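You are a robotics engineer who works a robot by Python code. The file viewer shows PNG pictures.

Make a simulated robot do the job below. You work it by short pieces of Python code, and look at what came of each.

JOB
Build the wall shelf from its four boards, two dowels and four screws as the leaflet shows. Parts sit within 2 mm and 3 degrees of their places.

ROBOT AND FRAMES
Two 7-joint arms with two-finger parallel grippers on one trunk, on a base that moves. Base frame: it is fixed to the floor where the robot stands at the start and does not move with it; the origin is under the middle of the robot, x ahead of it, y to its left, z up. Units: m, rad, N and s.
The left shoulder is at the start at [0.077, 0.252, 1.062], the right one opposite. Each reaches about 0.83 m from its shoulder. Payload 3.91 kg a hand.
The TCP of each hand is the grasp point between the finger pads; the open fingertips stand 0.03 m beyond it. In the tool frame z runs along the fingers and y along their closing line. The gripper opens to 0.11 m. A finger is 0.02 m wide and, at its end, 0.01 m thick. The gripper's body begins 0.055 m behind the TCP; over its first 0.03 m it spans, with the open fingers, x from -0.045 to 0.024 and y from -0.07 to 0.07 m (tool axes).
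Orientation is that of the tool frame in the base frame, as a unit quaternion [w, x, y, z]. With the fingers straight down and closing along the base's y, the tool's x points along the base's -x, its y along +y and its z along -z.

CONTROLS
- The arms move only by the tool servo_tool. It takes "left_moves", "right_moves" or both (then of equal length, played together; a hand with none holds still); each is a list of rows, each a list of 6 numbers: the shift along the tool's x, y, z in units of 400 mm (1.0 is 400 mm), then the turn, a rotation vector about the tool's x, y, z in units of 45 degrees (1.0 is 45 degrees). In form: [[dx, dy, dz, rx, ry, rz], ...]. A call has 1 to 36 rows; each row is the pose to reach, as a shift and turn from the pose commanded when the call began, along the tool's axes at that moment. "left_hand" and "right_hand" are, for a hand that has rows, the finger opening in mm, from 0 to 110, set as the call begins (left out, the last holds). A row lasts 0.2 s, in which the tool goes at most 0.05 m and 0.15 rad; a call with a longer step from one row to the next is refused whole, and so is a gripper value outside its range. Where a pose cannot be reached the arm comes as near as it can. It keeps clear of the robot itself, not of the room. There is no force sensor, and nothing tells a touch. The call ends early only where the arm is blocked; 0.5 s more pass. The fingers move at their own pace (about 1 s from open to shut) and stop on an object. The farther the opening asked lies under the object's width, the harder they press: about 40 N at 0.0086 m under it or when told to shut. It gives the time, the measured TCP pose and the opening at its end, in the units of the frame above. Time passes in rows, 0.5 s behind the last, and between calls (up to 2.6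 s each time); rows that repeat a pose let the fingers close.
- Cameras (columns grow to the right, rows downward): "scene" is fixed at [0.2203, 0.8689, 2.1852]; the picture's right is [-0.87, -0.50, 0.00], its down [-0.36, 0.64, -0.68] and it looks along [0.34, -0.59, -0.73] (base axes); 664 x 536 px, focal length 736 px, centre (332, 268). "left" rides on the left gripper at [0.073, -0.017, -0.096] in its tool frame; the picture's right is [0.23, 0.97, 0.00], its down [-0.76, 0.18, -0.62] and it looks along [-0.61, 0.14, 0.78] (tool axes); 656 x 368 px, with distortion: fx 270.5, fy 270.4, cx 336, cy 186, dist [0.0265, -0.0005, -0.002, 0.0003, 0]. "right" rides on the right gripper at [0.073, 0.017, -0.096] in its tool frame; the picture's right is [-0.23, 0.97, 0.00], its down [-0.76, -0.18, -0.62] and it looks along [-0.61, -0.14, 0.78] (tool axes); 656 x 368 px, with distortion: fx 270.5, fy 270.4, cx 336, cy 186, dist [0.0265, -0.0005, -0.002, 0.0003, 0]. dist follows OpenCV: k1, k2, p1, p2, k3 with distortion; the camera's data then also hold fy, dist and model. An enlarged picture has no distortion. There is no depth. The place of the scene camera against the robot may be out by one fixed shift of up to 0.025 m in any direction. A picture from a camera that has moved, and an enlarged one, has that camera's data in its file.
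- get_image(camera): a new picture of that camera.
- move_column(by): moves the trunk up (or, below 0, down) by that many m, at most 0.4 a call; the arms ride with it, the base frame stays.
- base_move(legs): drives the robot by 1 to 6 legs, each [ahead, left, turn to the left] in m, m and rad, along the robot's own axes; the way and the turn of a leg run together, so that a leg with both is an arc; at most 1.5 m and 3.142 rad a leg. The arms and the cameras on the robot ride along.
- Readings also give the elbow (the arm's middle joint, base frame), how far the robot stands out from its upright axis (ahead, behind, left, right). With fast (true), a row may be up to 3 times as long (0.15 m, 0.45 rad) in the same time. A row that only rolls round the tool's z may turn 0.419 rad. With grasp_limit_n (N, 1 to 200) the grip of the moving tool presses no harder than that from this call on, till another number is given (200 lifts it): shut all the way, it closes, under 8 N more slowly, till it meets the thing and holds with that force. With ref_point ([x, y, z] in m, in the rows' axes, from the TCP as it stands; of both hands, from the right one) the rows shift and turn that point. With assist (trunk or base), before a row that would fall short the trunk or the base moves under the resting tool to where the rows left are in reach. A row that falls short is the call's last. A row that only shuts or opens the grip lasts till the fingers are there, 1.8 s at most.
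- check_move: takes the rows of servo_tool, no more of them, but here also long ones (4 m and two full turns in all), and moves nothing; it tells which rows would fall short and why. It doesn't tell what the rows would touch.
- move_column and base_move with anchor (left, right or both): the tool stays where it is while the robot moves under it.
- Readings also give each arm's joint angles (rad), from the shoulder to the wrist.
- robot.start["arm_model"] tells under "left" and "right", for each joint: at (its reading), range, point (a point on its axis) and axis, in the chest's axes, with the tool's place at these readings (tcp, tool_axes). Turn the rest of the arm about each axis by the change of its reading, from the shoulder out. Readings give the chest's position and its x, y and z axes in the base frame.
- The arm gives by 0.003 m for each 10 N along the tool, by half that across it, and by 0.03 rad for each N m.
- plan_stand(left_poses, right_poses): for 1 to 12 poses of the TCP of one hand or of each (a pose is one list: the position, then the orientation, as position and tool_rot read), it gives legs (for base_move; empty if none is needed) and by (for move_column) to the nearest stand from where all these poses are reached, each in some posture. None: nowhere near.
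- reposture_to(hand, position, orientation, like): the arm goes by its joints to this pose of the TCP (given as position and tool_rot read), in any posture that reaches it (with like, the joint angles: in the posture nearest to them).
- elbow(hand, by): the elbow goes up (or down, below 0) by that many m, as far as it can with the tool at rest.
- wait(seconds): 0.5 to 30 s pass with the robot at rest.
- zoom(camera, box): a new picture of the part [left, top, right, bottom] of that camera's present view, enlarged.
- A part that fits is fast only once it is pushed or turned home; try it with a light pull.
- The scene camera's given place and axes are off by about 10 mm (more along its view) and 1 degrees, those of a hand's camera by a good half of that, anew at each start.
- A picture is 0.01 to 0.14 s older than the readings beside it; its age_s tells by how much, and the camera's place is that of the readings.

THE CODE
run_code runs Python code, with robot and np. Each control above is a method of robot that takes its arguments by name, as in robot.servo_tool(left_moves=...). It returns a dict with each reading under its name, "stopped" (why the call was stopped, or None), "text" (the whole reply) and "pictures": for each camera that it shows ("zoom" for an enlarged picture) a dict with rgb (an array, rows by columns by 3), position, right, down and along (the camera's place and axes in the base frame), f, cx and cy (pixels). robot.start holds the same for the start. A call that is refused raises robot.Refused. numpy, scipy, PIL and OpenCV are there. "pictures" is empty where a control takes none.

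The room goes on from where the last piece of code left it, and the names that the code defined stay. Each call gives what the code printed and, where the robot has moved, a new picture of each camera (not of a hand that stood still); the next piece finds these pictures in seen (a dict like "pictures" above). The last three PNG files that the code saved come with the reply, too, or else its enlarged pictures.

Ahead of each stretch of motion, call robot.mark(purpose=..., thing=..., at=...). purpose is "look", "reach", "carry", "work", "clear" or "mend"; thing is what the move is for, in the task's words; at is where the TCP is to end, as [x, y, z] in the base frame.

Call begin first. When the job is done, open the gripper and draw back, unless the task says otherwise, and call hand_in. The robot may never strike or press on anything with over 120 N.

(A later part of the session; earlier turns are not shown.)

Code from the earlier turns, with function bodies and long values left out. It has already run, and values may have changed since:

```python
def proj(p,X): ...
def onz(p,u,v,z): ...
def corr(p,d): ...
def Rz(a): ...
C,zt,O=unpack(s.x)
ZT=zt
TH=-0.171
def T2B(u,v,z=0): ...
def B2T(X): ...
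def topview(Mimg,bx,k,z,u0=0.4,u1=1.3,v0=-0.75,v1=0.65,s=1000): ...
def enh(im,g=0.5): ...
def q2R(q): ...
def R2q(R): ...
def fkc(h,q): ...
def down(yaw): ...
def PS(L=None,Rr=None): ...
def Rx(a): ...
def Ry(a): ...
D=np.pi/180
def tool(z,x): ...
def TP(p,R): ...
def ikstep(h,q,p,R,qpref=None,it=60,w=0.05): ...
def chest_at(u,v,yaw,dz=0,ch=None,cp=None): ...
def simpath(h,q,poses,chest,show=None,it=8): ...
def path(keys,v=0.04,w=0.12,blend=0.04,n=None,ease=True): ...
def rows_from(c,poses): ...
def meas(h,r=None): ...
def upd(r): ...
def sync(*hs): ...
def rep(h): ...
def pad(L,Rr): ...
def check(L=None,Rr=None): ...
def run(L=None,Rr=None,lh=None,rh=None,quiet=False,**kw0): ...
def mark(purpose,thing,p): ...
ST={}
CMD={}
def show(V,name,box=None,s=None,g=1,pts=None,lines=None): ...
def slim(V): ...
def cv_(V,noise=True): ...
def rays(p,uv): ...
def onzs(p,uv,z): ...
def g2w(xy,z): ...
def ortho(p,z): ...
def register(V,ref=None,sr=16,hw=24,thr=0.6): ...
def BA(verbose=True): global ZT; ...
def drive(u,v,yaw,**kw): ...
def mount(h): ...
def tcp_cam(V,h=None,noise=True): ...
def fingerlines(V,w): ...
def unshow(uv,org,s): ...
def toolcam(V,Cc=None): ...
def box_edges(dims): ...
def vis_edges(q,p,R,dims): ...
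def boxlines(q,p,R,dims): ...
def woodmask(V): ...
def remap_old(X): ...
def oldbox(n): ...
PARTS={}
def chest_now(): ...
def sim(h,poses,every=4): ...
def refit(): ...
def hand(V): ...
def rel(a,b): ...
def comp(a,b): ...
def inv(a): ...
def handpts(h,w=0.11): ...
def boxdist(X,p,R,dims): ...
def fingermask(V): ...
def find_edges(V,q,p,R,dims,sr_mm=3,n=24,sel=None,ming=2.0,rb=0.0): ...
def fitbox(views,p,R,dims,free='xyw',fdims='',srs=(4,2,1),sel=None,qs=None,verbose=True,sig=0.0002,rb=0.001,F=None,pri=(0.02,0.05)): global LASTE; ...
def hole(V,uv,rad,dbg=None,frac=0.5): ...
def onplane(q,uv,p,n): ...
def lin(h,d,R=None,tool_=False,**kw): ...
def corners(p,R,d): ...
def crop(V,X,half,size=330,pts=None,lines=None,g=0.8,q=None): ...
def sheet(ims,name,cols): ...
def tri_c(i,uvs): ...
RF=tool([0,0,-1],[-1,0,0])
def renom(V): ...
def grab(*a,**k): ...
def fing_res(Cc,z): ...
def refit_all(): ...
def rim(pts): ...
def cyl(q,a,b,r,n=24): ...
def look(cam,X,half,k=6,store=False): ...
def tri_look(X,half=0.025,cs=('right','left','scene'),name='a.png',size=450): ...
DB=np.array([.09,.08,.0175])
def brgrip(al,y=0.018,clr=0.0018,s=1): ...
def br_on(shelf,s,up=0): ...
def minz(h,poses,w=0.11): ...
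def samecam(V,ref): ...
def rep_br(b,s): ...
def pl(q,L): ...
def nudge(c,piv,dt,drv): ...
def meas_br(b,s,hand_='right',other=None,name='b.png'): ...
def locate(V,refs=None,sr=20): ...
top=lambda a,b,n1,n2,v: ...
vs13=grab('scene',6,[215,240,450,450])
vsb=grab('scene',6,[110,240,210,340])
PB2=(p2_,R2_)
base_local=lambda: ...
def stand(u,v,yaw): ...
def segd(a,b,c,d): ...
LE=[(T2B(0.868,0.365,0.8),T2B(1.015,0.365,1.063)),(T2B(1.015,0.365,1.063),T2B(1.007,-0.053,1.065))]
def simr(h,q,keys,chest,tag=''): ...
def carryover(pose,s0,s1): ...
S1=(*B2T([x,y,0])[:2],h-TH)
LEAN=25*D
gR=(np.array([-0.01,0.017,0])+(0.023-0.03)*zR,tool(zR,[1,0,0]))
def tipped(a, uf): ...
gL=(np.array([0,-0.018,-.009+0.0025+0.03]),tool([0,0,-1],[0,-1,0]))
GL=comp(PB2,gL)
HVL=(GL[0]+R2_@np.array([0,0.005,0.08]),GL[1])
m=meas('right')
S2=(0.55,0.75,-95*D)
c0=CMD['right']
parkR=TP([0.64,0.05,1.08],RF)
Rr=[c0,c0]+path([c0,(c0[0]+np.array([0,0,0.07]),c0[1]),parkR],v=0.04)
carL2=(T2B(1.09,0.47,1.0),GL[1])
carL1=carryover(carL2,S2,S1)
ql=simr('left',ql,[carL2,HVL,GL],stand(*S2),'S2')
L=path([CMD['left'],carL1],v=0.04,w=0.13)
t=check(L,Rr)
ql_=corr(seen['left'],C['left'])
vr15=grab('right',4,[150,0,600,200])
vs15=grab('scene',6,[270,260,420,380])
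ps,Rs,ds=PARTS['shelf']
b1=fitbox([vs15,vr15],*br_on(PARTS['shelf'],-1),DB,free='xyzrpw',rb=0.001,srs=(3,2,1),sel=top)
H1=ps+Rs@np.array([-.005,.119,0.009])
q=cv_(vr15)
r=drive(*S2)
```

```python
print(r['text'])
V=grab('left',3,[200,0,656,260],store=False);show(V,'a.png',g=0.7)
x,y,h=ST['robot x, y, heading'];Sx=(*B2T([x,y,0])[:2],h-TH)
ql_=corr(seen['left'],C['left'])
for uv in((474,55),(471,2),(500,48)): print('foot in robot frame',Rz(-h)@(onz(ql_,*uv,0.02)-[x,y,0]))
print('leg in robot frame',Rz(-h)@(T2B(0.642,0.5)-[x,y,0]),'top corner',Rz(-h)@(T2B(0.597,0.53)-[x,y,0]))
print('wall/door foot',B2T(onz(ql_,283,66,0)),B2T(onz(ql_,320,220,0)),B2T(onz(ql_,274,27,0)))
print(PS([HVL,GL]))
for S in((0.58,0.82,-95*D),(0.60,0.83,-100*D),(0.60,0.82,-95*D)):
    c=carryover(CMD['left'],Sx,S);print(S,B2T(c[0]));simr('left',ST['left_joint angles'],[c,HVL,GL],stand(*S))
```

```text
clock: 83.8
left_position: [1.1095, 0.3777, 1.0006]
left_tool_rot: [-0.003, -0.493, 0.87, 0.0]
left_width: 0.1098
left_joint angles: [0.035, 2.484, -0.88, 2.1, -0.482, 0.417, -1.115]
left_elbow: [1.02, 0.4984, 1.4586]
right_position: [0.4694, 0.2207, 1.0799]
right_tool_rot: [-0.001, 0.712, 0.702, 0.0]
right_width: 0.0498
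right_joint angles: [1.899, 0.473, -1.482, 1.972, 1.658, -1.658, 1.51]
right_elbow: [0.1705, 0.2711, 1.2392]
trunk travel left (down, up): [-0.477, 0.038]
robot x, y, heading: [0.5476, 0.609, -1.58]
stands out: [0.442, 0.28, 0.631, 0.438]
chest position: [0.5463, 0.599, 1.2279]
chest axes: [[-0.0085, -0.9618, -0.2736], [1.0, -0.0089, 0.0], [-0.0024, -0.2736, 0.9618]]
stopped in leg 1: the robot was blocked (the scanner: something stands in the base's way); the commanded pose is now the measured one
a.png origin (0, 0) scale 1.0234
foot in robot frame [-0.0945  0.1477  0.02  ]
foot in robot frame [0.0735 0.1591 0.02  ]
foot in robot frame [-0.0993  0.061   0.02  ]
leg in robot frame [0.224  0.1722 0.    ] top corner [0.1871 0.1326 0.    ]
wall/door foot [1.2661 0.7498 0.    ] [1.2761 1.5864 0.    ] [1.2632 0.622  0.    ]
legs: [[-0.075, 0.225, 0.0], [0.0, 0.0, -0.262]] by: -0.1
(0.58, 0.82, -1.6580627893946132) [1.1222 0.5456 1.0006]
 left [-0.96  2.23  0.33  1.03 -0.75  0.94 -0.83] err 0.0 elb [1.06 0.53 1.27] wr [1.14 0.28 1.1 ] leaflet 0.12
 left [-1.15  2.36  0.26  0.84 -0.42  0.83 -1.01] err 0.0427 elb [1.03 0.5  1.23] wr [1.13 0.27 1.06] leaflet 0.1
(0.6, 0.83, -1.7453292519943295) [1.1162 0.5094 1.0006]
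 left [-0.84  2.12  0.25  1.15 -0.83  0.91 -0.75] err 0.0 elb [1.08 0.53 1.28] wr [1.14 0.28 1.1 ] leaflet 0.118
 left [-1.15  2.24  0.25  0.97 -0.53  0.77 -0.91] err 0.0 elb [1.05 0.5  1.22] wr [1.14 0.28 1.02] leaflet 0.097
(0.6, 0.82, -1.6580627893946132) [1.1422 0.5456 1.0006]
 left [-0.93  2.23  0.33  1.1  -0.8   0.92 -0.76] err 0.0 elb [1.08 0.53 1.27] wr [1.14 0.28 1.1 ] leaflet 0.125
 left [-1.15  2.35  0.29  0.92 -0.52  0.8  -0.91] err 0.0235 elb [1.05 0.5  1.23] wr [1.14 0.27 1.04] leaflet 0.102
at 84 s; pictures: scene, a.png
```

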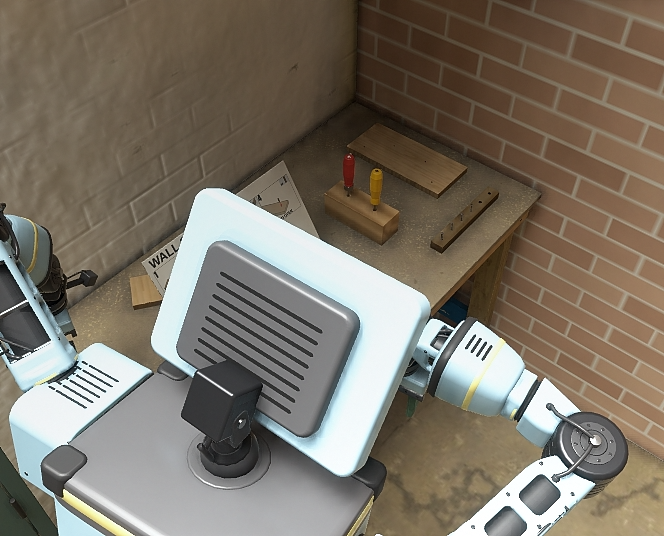

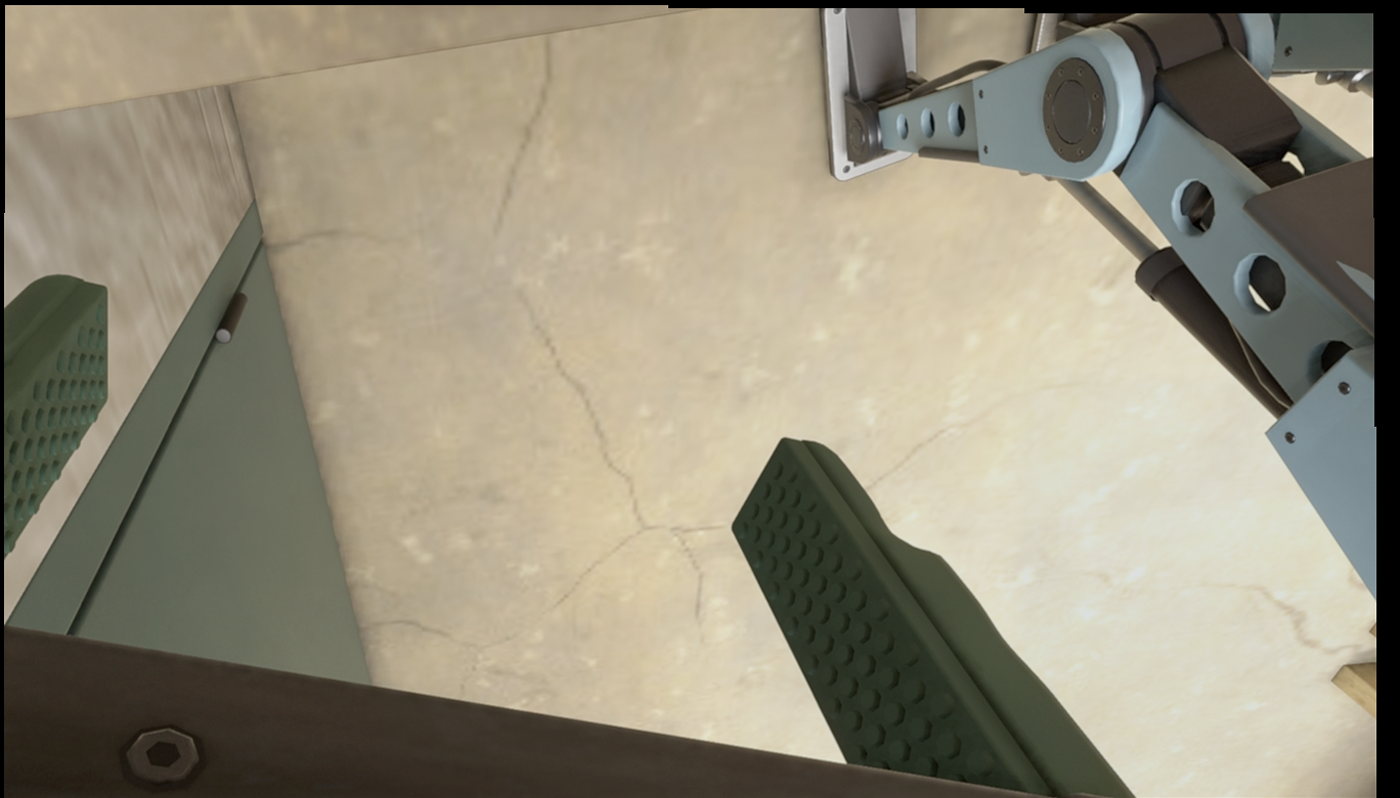

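```python
S2=(0.585,0.795,-97*D);c=carryover(CMD['left'],Sx,S2);print(B2T(c[0]))
mark('reach','bracket board',c[0]);r=drive(*S2);rep('left');rep('right')
x,y,h=ST['robot x, y, heading'];S2=(*B2T([x,y,0])[:2],h-TH)
L=path([CMD['left'],(T2B(1.135,0.37,0.95),GL[1]),HVL],v=0.035)
print(check(L+path([HVL,GL],v=0.03)))
```

```text
[1.1172 0.5018 1.0006]
base [0.5863 0.7991 0.    ] -1.689 None
left T [1.1173 0.5061 0.9998] err mm [0. 0. 0.] deg [0. 0. 0.] w 0.1098 q [0.035, 2.484, -0.88, 2.1, -0.482, 0.417, -1.115] elb [1.041 0.633 1.459]
right T [0.4634 0.4201 1.0796] err mm [0. 0. 0.] deg [0. 0. 0.] w 0.0498 q [1.899, 0.473, -1.482, 1.972, 1.658, -1.658, 1.51] elb [0.167 0.508 1.237]
every row is in reach
at 86 s; pictures: scene, right, left
```

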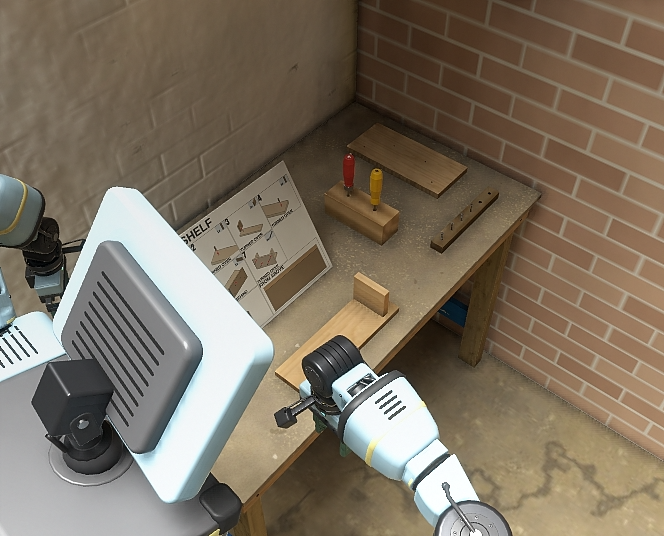

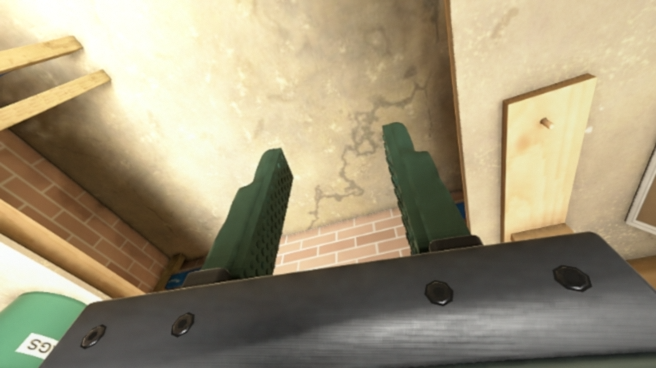

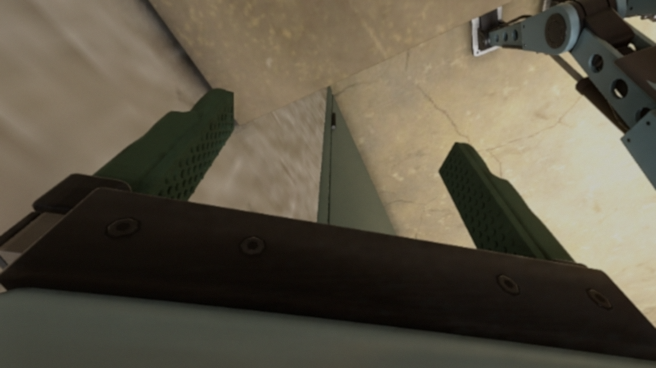

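```python
mark('reach','bracket board',HVL[0]);r=run(L,lh=110)
def clear_leaf(h):
    ch,cp=chest_now();_,_,pts,_=fkc(h,ST[h+'_joint angles']);pts=pts@ch.T+cp
    return min(segd(pts[i],pts[j],*e) for e in LE for i,j in((3,5),(5,6)))
print('leaflet clearance from axis',clear_leaf('left'))
vl16=grab('left',4,[60,0,600,260]);register(vl16,thr=0.5);BA(False);pl_,Rl=hand(vl16)
fb=fitbox([vl16,vsb],*PB2,DB,free='xyw',rb=0.001,srs=(5,2,1))
show(vl16,'a.png',lines=boxlines(cv_(vl16),*fb),g=0.6)
print(check(path([CMD['left'],GL],v=0.03)))
```

```text
left T [1.1404 0.2825 0.9119] err mm [ 1.6 -0.8 -0.6] deg [ 0.16 -0.04  0.02] w 0.1098 q [-0.801, 2.342, -0.108, 1.192, -0.358, 0.763, -1.009] elb [1.042 0.492 1.305]
leaflet clearance from axis 0.1270851139068263
view 37 left ref 0 matches 52 inl 47 rms mm 0.084 mean shift mm [-0.8242  1.0886]
tcp fit [1.1397 0.2828 0.9122] fit-cmd mm [ 0.99 -0.5  -0.32] cam-cmd [ 1.53 -0.6  -0.67] read-cmd [ 1.61 -0.84 -0.64] rot fit-cmd deg [ 0.21  0.14 -0.01]
fit [1.1477 0.294  0.809 ] rv deg [  0.     0.   -35.37] dims [90.  80.  17.5] n [130, 108] med mm 0.169 moved [1.42 0.05 1.44] sd [0.04 0.03 0.84]
a.png origin (0, 0) scale 0.6481
every row is in reach
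at 88 s; pictures: scene, left, a.png
```

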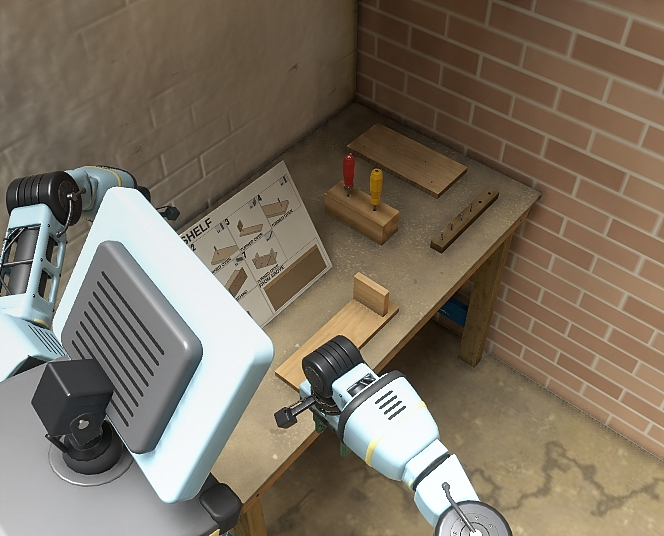

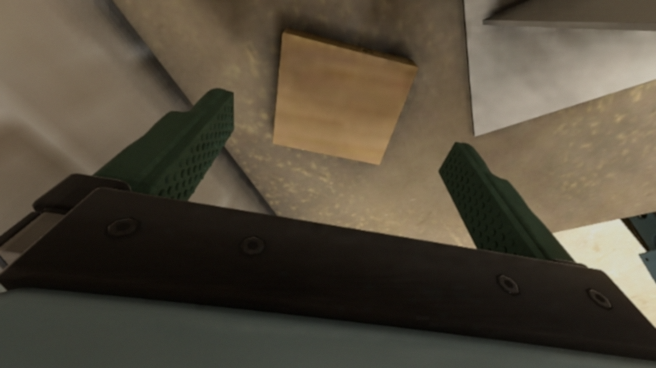

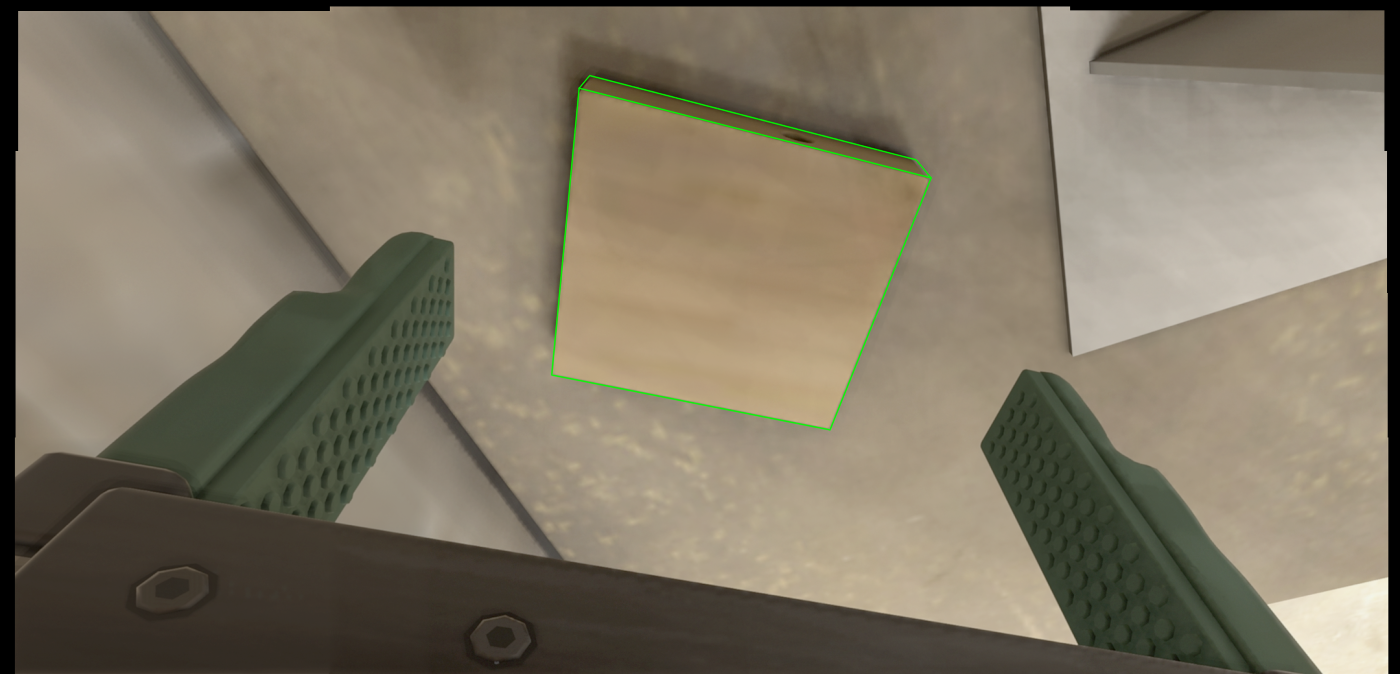

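```python
print('strut foot',B2T(onz(cv_(vl16),*unshow((1090,66),(0,0),.6481),ZT+.003)))
PB2=fb[:2];GL=comp(PB2,gL);Gc=(GL[0]-T2B(0.001,-0.0005,-0.0003),GL[1])
L=path([CMD['left'],Gc],v=0.028)
o=simpath('left',ST['left_joint angles'],L,chest_now());print('sim clearance',min(segd(o[-1][3][3],o[-1][3][5],*e) for e in LE),np.round(o[-1][0],2))
mark('reach','bracket board',Gc[0]);run(L);print(clear_leaf('left'))
run([CMD['left']],lh=78)
assert 0.086<ST['left_width']<0.092
carL2=(T2B(1.06,0.52,0.98),GL[1])
L=path([Gc,(Gc[0]+np.array([0,0,0.06]),GL[1]),(T2B(1.135,0.43,0.94),GL[1]),carL2],v=0.04)
t=check(L);print(t);assert 'every row' in t
mark('carry','bracket board',carL2[0]);r=run(L)
```

```text
strut foot [1.0428 0.2814 0.8029]
sim clearance 0.09890632709027257 [-1.11  2.26  0.23  1.03 -0.56  0.74 -0.91]
left T [1.1356 0.2777 0.8333] err mm [-0.7 -2.1  0.5] deg [ 0.1   0.06 -0.17] w 0.1098 q [-1.1, 2.342, 0.061, 1.03, -0.311, 0.707, -1.04] elb [1.038 0.475 1.239]
0.09327483133912988
left T [1.1355 0.2778 0.8331] err mm [-0.8 -2.   0.3] deg [-0.   -0.   -0.17] w 0.0894 q [-1.1, 2.342, 0.061, 1.03, -0.311, 0.705, -1.04] elb [1.038 0.475 1.239]
every row is in reach
left T [1.0597 0.5184 0.9802] err mm [-0.3 -1.6  0.2] deg [-0.   -0.   -0.06] w 0.0894 q [-0.091, 2.553, -0.799, 2.281, -0.515, 0.216, -0.941] elb [1.017 0.599 1.464]
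at 93 s; pictures: scene, left
```

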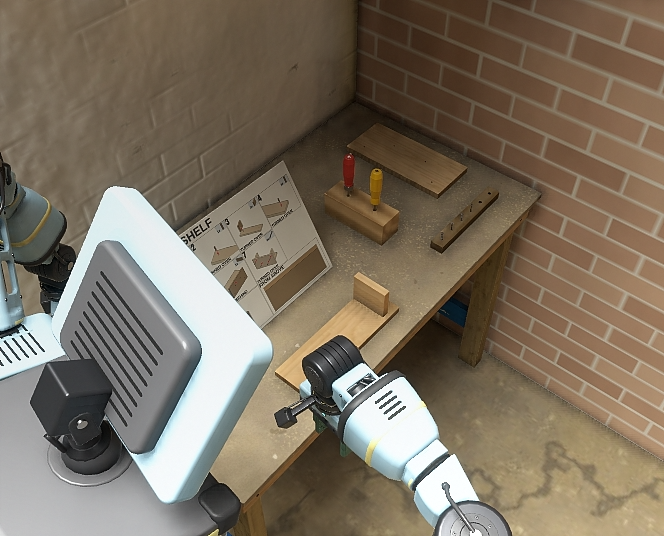

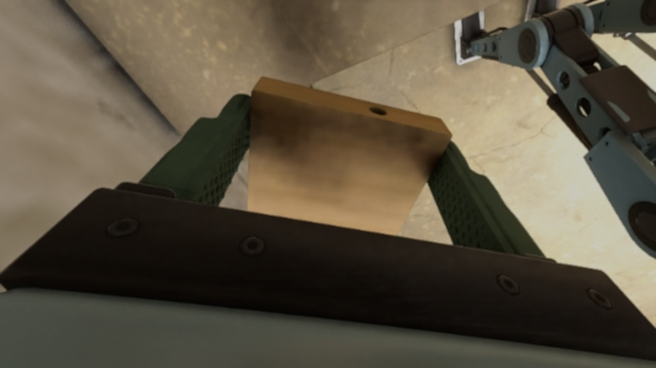

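```python
vl17=grab('left',4,[200,40,500,260],store=False)
gLt=fitbox([vl17],*inv(gL),DB,free='xyzrpw',qs=[toolcam(vl17)],F=np.eye(3),rb=0.001,srs=(3,2,1),pri=(0.003,0.01))
c,ax=hole(vl17,proj(toolcam(vl17),gLt[0]+gLt[1]@np.array([-.01,-.04,0]))[0],28,frac=0.6)
print('hole in bracket',gLt[1].T@(onplane(toolcam(vl17),c,gLt[0]-gLt[1][:,1]*.04,gLt[1][:,1])-gLt[0]),ax)
def arc(S0_,S1_,n=9):
    dh=S1_[2]-S0_[2];d=Rz(-(S0_[2]+dh/2))@np.array([S1_[0]-S0_[0],S1_[1]-S0_[1],0]);k=lambda a:np.sinc(a/2/np.pi);d=d/k(dh)
    return [(*(np.array(S0_[:2])+(Rz(S0_[2]+t*dh/2)@d*t*k(t*dh))[:2]),S0_[2]+t*dh) for t in np.linspace(0,1,n)]
S3=(0.275,0.23,0)
print([np.round((Rz(-s[2])@np.array([0.642-s[0],0.5-s[1],0]))[:2],2).tolist() for s in arc(S2,S3)])
mark('carry','bracket board',carryover(CMD['left'],S2,S3)[0]);r=drive(*S3);rep('left');rep('right')
```

```text
fit [-0.0208 -0.0001  0.0241] rv deg [ 127.3  -126.8    -0.64] dims [90.  80.  17.5] n [75] med mm 0.107 moved [-2.84 -0.14  0.59  1.03  9.1   3.96] sd [0.1  0.1  0.22 8.86 5.38 3.52]
hole in bracket [-0.0111 -0.04   -0.0017] (43.912418365478516, 101.9267578125)
[[0.29, 0.09], [0.28, 0.12], [0.28, 0.14], [0.28, 0.17], [0.29, 0.2], [0.3, 0.22], [0.32, 0.24], [0.34, 0.26], [0.37, 0.27]]
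base [0.2833 0.2377 0.    ] 0.0010000000000000009 None
left T [0.5043 0.7454 0.9789] err mm [0. 0. 0.] deg [0. 0. 0.] w 0.0894 q [-0.093, 2.552, -0.798, 2.279, -0.515, 0.218, -0.942] elb [0.427 0.691 1.463]
right T [0.6721 0.1646 1.0806] err mm [0. 0. 0.] deg [0. 0. 0.] w 0.0498 q [1.894, 0.473, -1.485, 1.97, 1.655, -1.655, 1.506] elb [ 0.618 -0.138  1.242]
at 100 s; pictures: scene, right, left, 766_zoom.png, 767_zoom.png, 768_zoom.png
```

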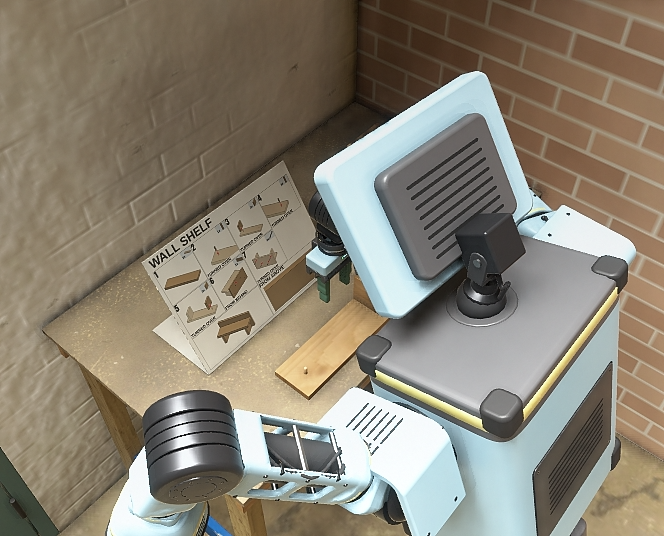

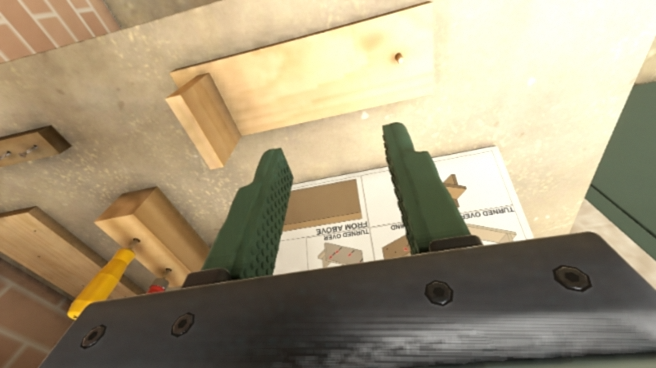

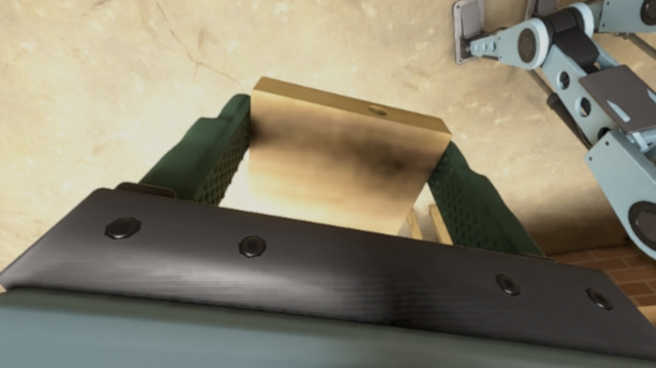

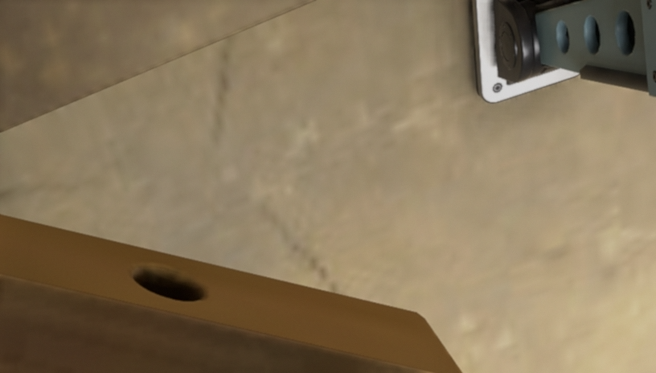

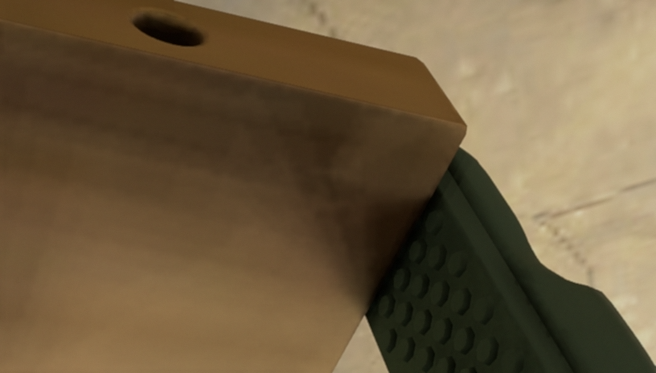

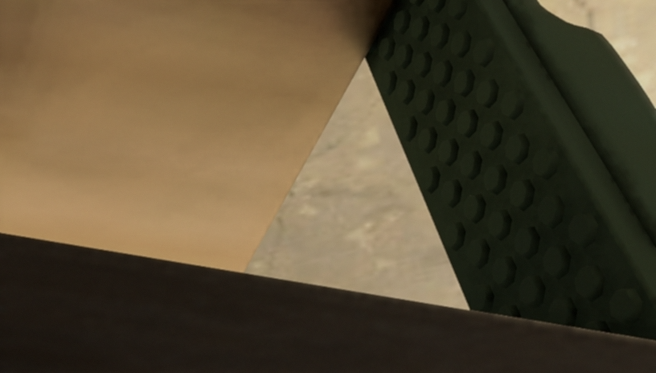

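```python
x,y,h=ST['robot x, y, heading'];S3=(*B2T([x,y,0])[:2],h-TH)
gLm=(gLt[0],inv(gL)[1])   # bracket in the left tool
def handover(beta,c=(0.72,0.25,0.99)):
    Rh=Rx(beta)@np.stack([[-1,0,0],[0,0,1],[0,1,0]],1)@Rz(LEAN);BH=TP(c,Rh);return BH,comp(BH,inv(gLm)),comp(BH,gR)
ch,cp=chest_now()
for be in(0,25):
    BH,HL,HR=handover(be*D);print(be,B2T(HL[0]),B2T(HL[1][:,2]),B2T(HR[0]),B2T(HR[1][:,2]))
    qd,ep,er,pts=ikstep('left',[1.1,0.84,-1.32,1.79,-0.27,0.66,1.66],ch.T@(HL[0]-cp),ch.T@HL[1]);print(' q',qd,ep,B2T(ch@pts[3]+cp))
    q0=np.array(ST['left_joint angles'])
    print([np.round(B2T(ch@fkc('left',q0+(qd-q0)*t)[0]+cp),2).tolist() for t in np.linspace(0,1,9)])
    L=path([CMD['left'],HL],v=0.04,w=0.13);print(len(L),check(L));sim('left',L,5)
    simr('right',ST['right_joint angles'],[CMD['right'],HR],chest_now())
```

```text
0 [0.7113 0.2741 0.9711] [ 0. -1.  0.] [0.7362 0.25   1.0082] [ 0.  0. -1.]
 q [ 1.1264  0.7254 -1.3595  1.6745 -0.2622  0.6481  1.6425] 2.323234527365937e-16 [0.5192 0.6915 1.0527]
[[0.5, 0.75, 0.98], [0.51, 0.74, 0.95], [0.53, 0.72, 0.92], [0.56, 0.68, 0.9], [0.59, 0.62, 0.88], [0.63, 0.55, 0.87], [0.67, 0.46, 0.89], [0.7, 0.37, 0.92], [0.71, 0.27, 0.97]]
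23 every row is in reach
   left 0 [-0.09  2.54 -0.76  2.28 -0.64  0.26 -0.78] 0.0 elb [0.43 0.7  1.46] wr [0.51 0.74 1.17]
   left 5 [-0.25  2.08 -0.04  2.1  -0.95  1.09  0.27] 0.0 elb [0.42 0.78 1.35] wr [0.63 0.68 1.15]
   left 10 [-0.8   2.24  0.42  1.83 -0.39  1.18  0.53] 0.0 elb [0.52 0.75 1.3 ] wr [0.71 0.63 1.09]
   left 15 [-1.07  2.43  0.56  1.68  0.2   1.13  0.71] 0.0 elb [0.57 0.7  1.26] wr [0.73 0.57 1.03]
   left 20 [-1.15  2.57  0.62  1.68  0.9   0.98  0.72] 0.0449 elb [0.6  0.66 1.24] wr [0.73 0.51 1.01]
   left 22 [-1.15  2.57  0.65  1.69  1.05  0.95  0.7 ] 0.0676 elb [0.6  0.66 1.24] wr [0.73 0.5  1.01]
 right [ 1.87  0.18 -1.68  1.55  1.6  -1.47  1.36] err 0.0 elb [ 0.64 -0.04  1.23] wr [0.74 0.25 1.2 ] leaflet 0.288
25 [0.7113 0.2798 0.983 ] [ 0.     -0.9063 -0.4226] [0.7362 0.2423 1.0065] [ 0.      0.4226 -0.9063]
 q [ 1.7082  0.7577 -1.8944  1.8559 -0.4839  0.3863  2.1038] 2.8576114088871287e-16 [0.5703 0.7007 1.1797]
[[0.5, 0.75, 0.98], [0.51, 0.75, 0.96], [0.52, 0.73, 0.93], [0.55, 0.68, 0.9], [0.6, 0.61, 0.89], [0.65, 0.53, 0.89], [0.68, 0.44, 0.91], [0.71, 0.35, 0.95], [0.71, 0.28, 0.98]]
23 every row is in reach
   left 0 [-0.09  2.54 -0.76  2.28 -0.63  0.25 -0.78] 0.0 elb [0.43 0.7  1.46] wr [0.51 0.74 1.17]
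   left 5 [-0.14  2.1  -0.14  2.18 -1.05  0.99  0.41] 0.0 elb [0.41 0.78 1.36] wr [0.61 0.67 1.16]
   left 10 [-0.65  2.18  0.4   2.   -0.65  1.01  0.86] 0.0 elb [0.49 0.76 1.32] wr [0.68 0.61 1.13]
   left 15 [-0.89  2.35  0.58  1.89 -0.16  0.81  1.14] 0.0 elb [0.55 0.72 1.3 ] wr [0.71 0.55 1.1 ]
   left 20 [-1.07  2.51  0.75  1.86  0.39  0.48  1.27] 0.0 elb [0.59 0.67 1.27] wr [0.71 0.47 1.07]
   left 22 [-1.1   2.55  0.78  1.86  0.56  0.4   1.22] 0.0 elb [0.6  0.66 1.26] wr [0.71 0.45 1.06]
 right [ 1.65  0.43 -1.46  1.73  1.53 -1.2   1.26] err 0.0 elb [ 0.62 -0.12  1.17] wr [0.74 0.16 1.18] leaflet 0.283
at 100 s; pictures: scene
```

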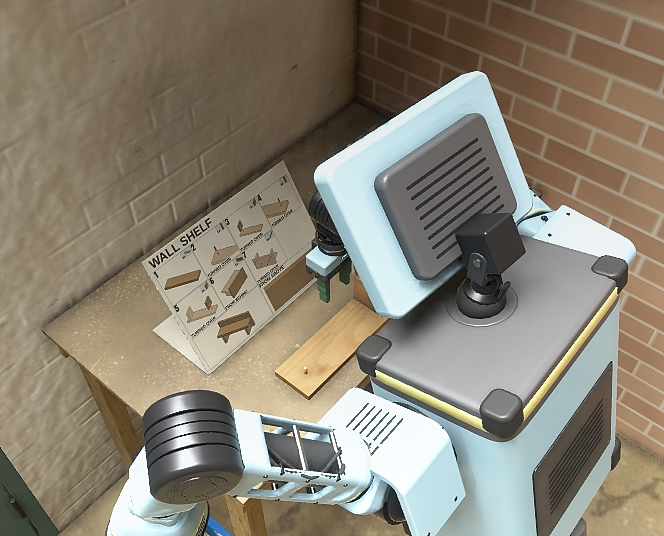

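```python
BH,HL,HR=handover(0,(0.72,0.27,1.0))
for c in((0.72,0.36,1.08),(0.72,0.32,1.10),(0.72,0.30,1.06)):
    H2=handover(0,c)[1]
    qd,ep,er,pts=ikstep('left',[1.1,0.84,-1.32,1.79,-0.27,0.66,1.66],ch.T@(H2[0]-cp),ch.T@H2[1]);print(c,' q',qd,B2T(ch@pts[3]+cp))
    P=[fkc('left',q0+(qd-q0)*t)[:2] for t in np.linspace(0,1,11)];P=[(ch@p+cp,ch@R) for p,R in P]
    print([np.round(B2T(p),2).tolist() for p,R in P]);print(minz('left',P))
    print('to right hand',min(np.linalg.norm((p+handpts('left',.09)@R.T)[:,None]-(CMD['right'][0]+handpts('right',.05)@CMD['right'][1].T)[None],axis=2).min() for p,R in P))
```

```text
(0.72, 0.36, 1.08)  q [ 1.2579  1.0429 -1.3166  1.8287 -0.1763  0.8054  1.7655] [0.4776 0.7657 1.1241]
[[0.5, 0.75, 0.98], [0.51, 0.74, 0.97], [0.52, 0.73, 0.96], [0.54, 0.71, 0.95], [0.56, 0.68, 0.94], [0.59, 0.64, 0.94], [0.62, 0.6, 0.94], [0.65, 0.55, 0.96], [0.68, 0.49, 0.99], [0.7, 0.44, 1.02], [0.71, 0.38, 1.06]]
[0.149 0.131 0.109 0.089 0.075 0.075 0.092 0.093 0.109 0.132 0.169]
to right hand 0.12740396661585512
(0.72, 0.32, 1.1)  q [ 1.3492  0.9827 -1.3799  1.8823 -0.1669  0.685   1.8023] [0.4996 0.7533 1.1301]
[[0.5, 0.75, 0.98], [0.51, 0.74, 0.97], [0.52, 0.73, 0.96], [0.54, 0.7, 0.94], [0.57, 0.67, 0.94], [0.6, 0.62, 0.94], [0.64, 0.58, 0.95], [0.67, 0.52, 0.97], [0.69, 0.46, 1.0], [0.71, 0.4, 1.04], [0.71, 0.34, 1.08]]
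[0.149 0.131 0.107 0.086 0.073 0.075 0.095 0.097 0.119 0.147 0.189]
to right hand 0.0838141494540343
(0.72, 0.3, 1.06)  q [ 1.2587  0.9061 -1.3689  1.8247 -0.2     0.6704  1.74  ] [0.5065 0.7366 1.1033]
[[0.5, 0.75, 0.98], [0.51, 0.74, 0.97], [0.52, 0.73, 0.95], [0.54, 0.7, 0.93], [0.57, 0.67, 0.92], [0.6, 0.62, 0.92], [0.63, 0.57, 0.92], [0.66, 0.52, 0.94], [0.69, 0.45, 0.96], [0.71, 0.39, 1.0], [0.71, 0.32, 1.04]]
[0.149 0.127 0.1   0.076 0.058 0.055 0.069 0.068 0.085 0.11  0.149]
to right hand 0.08678160482169356
at 100 s; pictures: none, as the robot has not moved
```

```python
H2=handover(0,(0.72,0.36,1.08))[1]
qd,ep,er,pts=ikstep('left',[1.1,0.84,-1.32,1.79,-0.27,0.66,1.66],ch.T@(H2[0]-cp),ch.T@H2[1])
mark('carry','bracket board',H2[0])
r=robot.reposture_to(hand='left',position=[float(a) for a in H2[0]],orientation=R2q(H2[1]),like=[float(a) for a in qd]);upd(r);print(r['stopped'],r['clock'])
CMD['left']=H2;rep('left');rep('right')
```

```text
Traceback (most recent call last):
  File "code76", line 5, in <module>
    r=robot.reposture_to(hand='left',position=[float(a) for a in H2[0]],orientation=R2q(H2[1]),like=[float(a) for a in qd]);upd(r);print(r['stopped'],r['clock'])
Refused: it found no way there; nothing moved
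at 100 s; pictures: scene
```

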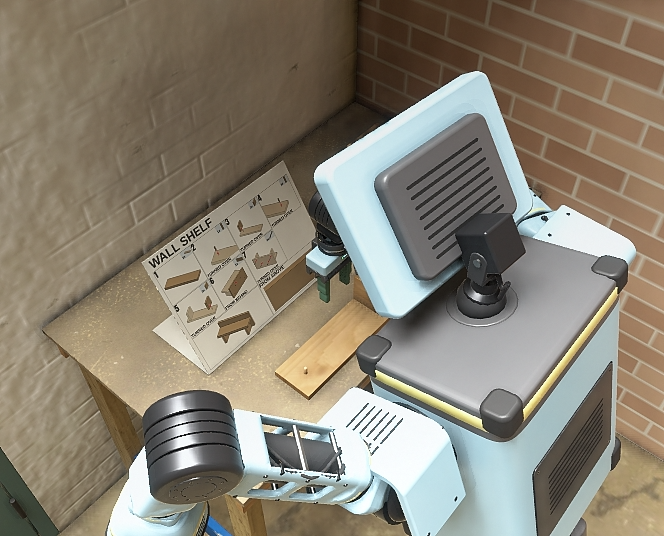

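```python
res_=[]
for be in(0,15,30):
  for c in((0.72,0.40,1.08),(0.72,0.36,1.13),(0.70,0.45,1.10),(0.72,0.42,1.16)):
    H2=handover(be*D,c)[1]
    for seed in([1.1,0.84,-1.32,1.79,-0.27,0.66,1.66],[0.6,0.84,-0.7,1.79,-0.9,0.8,2.0],[1.9,1.1,-2.0,1.79,0.3,0.6,1.5]):
        qd,ep,er,pts=ikstep('left',seed,ch.T@(H2[0]-cp),ch.T@H2[1],w=0)
        P=np.array([ch@fkc('left',q0+(qd-q0)*t)[0]+cp for t in np.linspace(0,1,15)]);d=P[-1]-P[0];d/=np.linalg.norm(d)
        dev=np.linalg.norm(np.cross(P-P[0],d),axis=1).max();dip=min(P[0,2],P[-1,2])-P[:,2].min()
        res_.append((dip,dev,be,c,qd));print(be,c,np.round(qd,2),'dip',round(dip,3),'dev',round(dev,3),'elbz',round((ch@pts[3]+cp)[2],2))
```

```text
0 (0.72, 0.4, 1.08) [ 1.2   1.11 -1.24  1.79 -0.18  0.92  1.77] dip 0.035 dev 0.069 elbz 1.13
0 (0.72, 0.4, 1.08) [ 0.74  0.91 -0.57  1.79 -0.64  1.05  2.14] dip 0.039 dev 0.071 elbz 1.04
0 (0.72, 0.4, 1.08) [ 1.8   1.09 -2.01  1.79  0.25  0.93  1.41] dip 0.047 dev 0.075 elbz 1.2
0 (0.72, 0.36, 1.13) [ 1.33  1.08 -1.27  1.9  -0.2   0.78  1.9 ] dip 0.026 dev 0.078 elbz 1.14
0 (0.72, 0.36, 1.13) [ 0.86  0.88 -0.61  1.9  -0.71  0.93  2.32] dip 0.033 dev 0.082 elbz 1.05
0 (0.72, 0.36, 1.13) [ 1.9   1.06 -1.99  1.9   0.28  0.79  1.49] dip 0.033 dev 0.079 elbz 1.22
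0 (0.7, 0.45, 1.1) [ 1.18  1.25 -1.2   1.82 -0.13  1.02  1.76] dip 0.019 dev 0.055 elbz 1.15
0 (0.7, 0.45, 1.1) [ 0.65  1.05 -0.46  1.82 -0.52  1.12  2.1 ] dip 0.027 dev 0.065 elbz 1.07
0 (0.7, 0.45, 1.1) [ 1.89  1.23 -2.07  1.82  0.19  1.03  1.48] dip 0.029 dev 0.063 elbz 1.22
0 (0.72, 0.42, 1.16) [ 1.35  1.2  -1.22  1.86 -0.16  0.94  1.94] dip 0.01 dev 0.067 elbz 1.16
0 (0.72, 0.42, 1.16) [ 0.84  1.   -0.51  1.86 -0.58  1.05  2.3 ] dip 0.02 dev 0.076 elbz 1.08
0 (0.72, 0.42, 1.16) [ 2.02  1.18 -2.05  1.86  0.22  0.94  1.61] dip 0.017 dev 0.071 elbz 1.24
15 (0.72, 0.4, 1.08) [ 1.47  1.16 -1.44  1.87 -0.41  0.85  2.03] dip 0.027 dev 0.064 elbz 1.17
15 (0.72, 0.4, 1.08) [ 0.91  1.01 -0.68  1.87 -0.82  1.04  2.35] dip 0.029 dev 0.063 elbz 1.08
15 (0.72, 0.4, 1.08) [ 2.07  1.1  -2.19  1.87  0.03  0.79  1.66] dip 0.043 dev 0.075 elbz 1.25
15 (0.72, 0.36, 1.13) [ 1.64  1.11 -1.49  1.94 -0.44  0.75  2.2 ] dip 0.018 dev 0.074 elbz 1.19
15 (0.72, 0.36, 1.13) [ 1.06  0.96 -0.74  1.94 -0.89  0.97  2.56] dip 0.023 dev 0.073 elbz 1.09
15 (0.72, 0.36, 1.13) [ 2.18  1.04 -2.17  1.95  0.05  0.7   1.78] dip 0.031 dev 0.08 elbz 1.27
15 (0.7, 0.45, 1.1) [ 1.45  1.3  -1.38  1.89 -0.38  0.97  2.01] dip 0.01 dev 0.051 elbz 1.19
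15 (0.7, 0.45, 1.1) [ 0.82  1.15 -0.57  1.89 -0.7   1.11  2.29] dip 0.018 dev 0.055 elbz 1.11
15 (0.7, 0.45, 1.1) [ 2.18  1.25 -2.24  1.89 -0.06  0.92  1.74] dip 0.026 dev 0.065 elbz 1.25
15 (0.72, 0.42, 1.16) [ 1.64  1.23 -1.41  1.89 -0.4   0.93  2.2 ] dip 0.002 dev 0.064 elbz 1.2
15 (0.72, 0.42, 1.16) [ 1.04  1.07 -0.62  1.89 -0.76  1.11  2.5 ] dip 0.012 dev 0.067 elbz 1.11
15 (0.72, 0.42, 1.16) [ 2.3   1.17 -2.22  1.89 -0.03  0.88  1.88] dip 0.016 dev 0.074 elbz 1.27
30 (0.72, 0.4, 1.08) [ 1.77  1.16 -1.65  1.93 -0.67  0.85  2.33] dip 0.023 dev 0.062 elbz 1.21
30 (0.72, 0.4, 1.08) [ 1.11  1.05 -0.81  1.93 -1.03  1.1   2.6 ] dip 0.021 dev 0.057 elbz 1.12
30 (0.72, 0.4, 1.08) [ 2.35  1.03 -2.39  1.93 -0.2   0.72  1.94] dip 0.044 dev 0.081 elbz 1.3
30 (0.72, 0.36, 1.13) [ 1.95  1.08 -1.71  1.97 -0.67  0.8   2.49] dip 0.016 dev 0.072 elbz 1.24
30 (0.72, 0.36, 1.13) [ 1.27  0.98 -0.85  1.97 -1.08  1.1   2.8 ] dip 0.017 dev 0.068 elbz 1.13
30 (0.72, 0.36, 1.13) [ 2.45  0.95 -2.37  1.97 -0.15  0.67  2.05] dip 0.032 dev 0.087 elbz 1.33
30 (0.7, 0.45, 1.1) [ 1.74  1.3  -1.55  1.95 -0.65  0.98  2.31] dip 0.004 dev 0.048 elbz 1.21
30 (0.7, 0.45, 1.1) [ 1.03  1.19 -0.7   1.95 -0.91  1.17  2.52] dip 0.01 dev 0.048 elbz 1.14
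30 (0.7, 0.45, 1.1) [ 2.46  1.2  -2.43  1.95 -0.31  0.86  2.01] dip 0.028 dev 0.071 elbz 1.29
30 (0.72, 0.42, 1.16) [ 1.92  1.2  -1.58  1.92 -0.63  1.    2.46] dip 0.0 dev 0.063 elbz 1.23
30 (0.72, 0.42, 1.16) [ 1.25  1.08 -0.73  1.92 -0.95  1.23  2.71] dip 0.006 dev 0.06 elbz 1.14
30 (0.72, 0.42, 1.16) [ 2.56  1.08 -2.39  1.92 -0.23  0.87  2.11] dip 0.019 dev 0.083 elbz 1.32
at 100 s; pictures: none, as the robot has not moved
```

```python
H2=handover(10*D,(0.71,0.43,1.10))[1]
qd,ep,er,pts=ikstep('left',[1.2,1.2,-1.1,1.85,-0.3,1.0,1.9],ch.T@(H2[0]-cp),ch.T@H2[1],w=0);print(qd)
mark('carry','bracket board',H2[0])
try:
    r=robot.reposture_to(hand='left',position=[float(a) for a in H2[0]],orientation=R2q(H2[1]),like=[float(a) for a in qd]);upd(r);print(r['stopped'],r['clock'])
    CMD['left']=H2;rep('left');rep('right')
except robot.Refused as e: print('refused',e)
```

```text
[ 1.2331  1.2193 -1.1501  1.8632 -0.386   0.9519  2.0176]
refused it found no way there; nothing moved
at 100 s; pictures: scene
```

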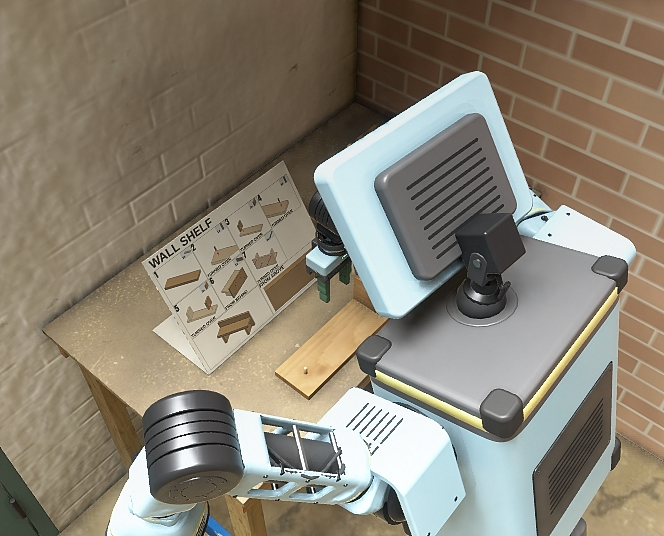

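```python
BH,HL,HR=handover(0,(0.72,0.27,1.0))
L=path([CMD['left'],HL],v=0.04,w=0.13)
far=path([HL,(HL[0]+T2B(0,-0.3,-0.05),HL[1])],v=0.045,ease=False)
print(len(L),len(far),check(L+far))
o=simpath('left',[-1.15,2.57,0.65,1.69,1.05,0.95,0.7],far,chest_now());print('wound-up arm would miss by',o[-1][1])
print(minz('left',L))
```

```text
23 7 every row is in reach
wound-up arm would miss by 0.3736551711220219
[0.147 0.144 0.14  0.137 0.134 0.133 0.132 0.132 0.133 0.134 0.137 0.138 0.129 0.121 0.114 0.109 0.104 0.098 0.093 0.09  0.089 0.089 0.089]
at 100 s; pictures: scene
```

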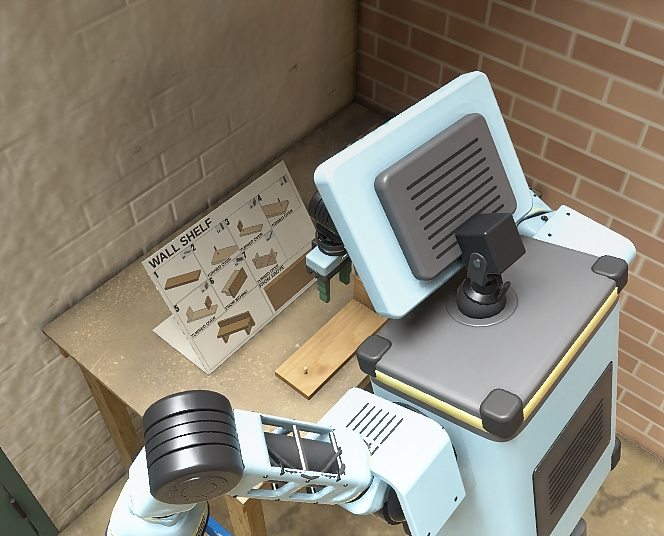

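```python
pre=(HR[0]+np.array([0,0,0.08]),HR[1])
Rr=path([CMD['right'],pre],n=16)
L2,R2=pad(L,Rr)
print(np.round([np.linalg.norm((a[0]+handpts('left',.09)@a[1].T)[:,None]-(b[0]+handpts('right',.05)@b[1].T)[None],axis=2).min() for a,b in zip(L2,R2)],3))
mark('carry','bracket board',HL[0]);r=run(L,Rr)
vr18=grab('right',4,[220,0,460,250],store=False)
b0=comp(meas('left'),gLm);print('pred in right',rel(meas('right'),b0)[0],'want',inv(gR)[0])
fr=fitbox([vr18],*rel(meas('right'),b0),DB,free='xyzrpw',qs=[toolcam(vr18)],F=np.eye(3),rb=0.001,srs=(3,2,1),pri=(0.002,0.01))
show(vr18,'a.png',lines=boxlines(toolcam(vr18),*fr),g=0.7,s=1)
```

```text
[0.457 0.439 0.409 0.381 0.355 0.331 0.309 0.288 0.262 0.235 0.211 0.189 0.17  0.151 0.131 0.114 0.101 0.094 0.091 0.09  0.076 0.066 0.061]
left T [0.7119 0.2939 0.9809] err mm [ 0.5 -0.2 -0.2] deg [0.01 0.21 0.1 ] w 0.0894 q [0.867, 0.696, -0.956, 1.705, -0.674, 0.782, 1.972] elb [0.48  0.685 1.012]
right T [0.7372 0.2699 1.0984] err mm [ 1.  -0.1  0.2] deg [ 0.25 -0.21  0.04] w 0.0498 q [1.929, 0.12, -1.485, 1.48, 1.642, -1.669, 1.363] elb [ 0.645 -0.023  1.256]
pred in right [ 0.0169 -0.0005  0.0985] want [0.0162 0.     0.0182]
fit [0.0185 0.0008 0.0943] rv deg [-88.18  19.77  20.58] dims [90.  80.  17.5] n [128] med mm 0.09 moved [ 1.53  1.3  -4.22  0.62  5.54  9.05] sd [0.25 0.05 0.46 0.97 2.9  1.04]
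a.png origin (0, 0) scale 1
at 107 s; pictures: scene, right, left, a.png
```

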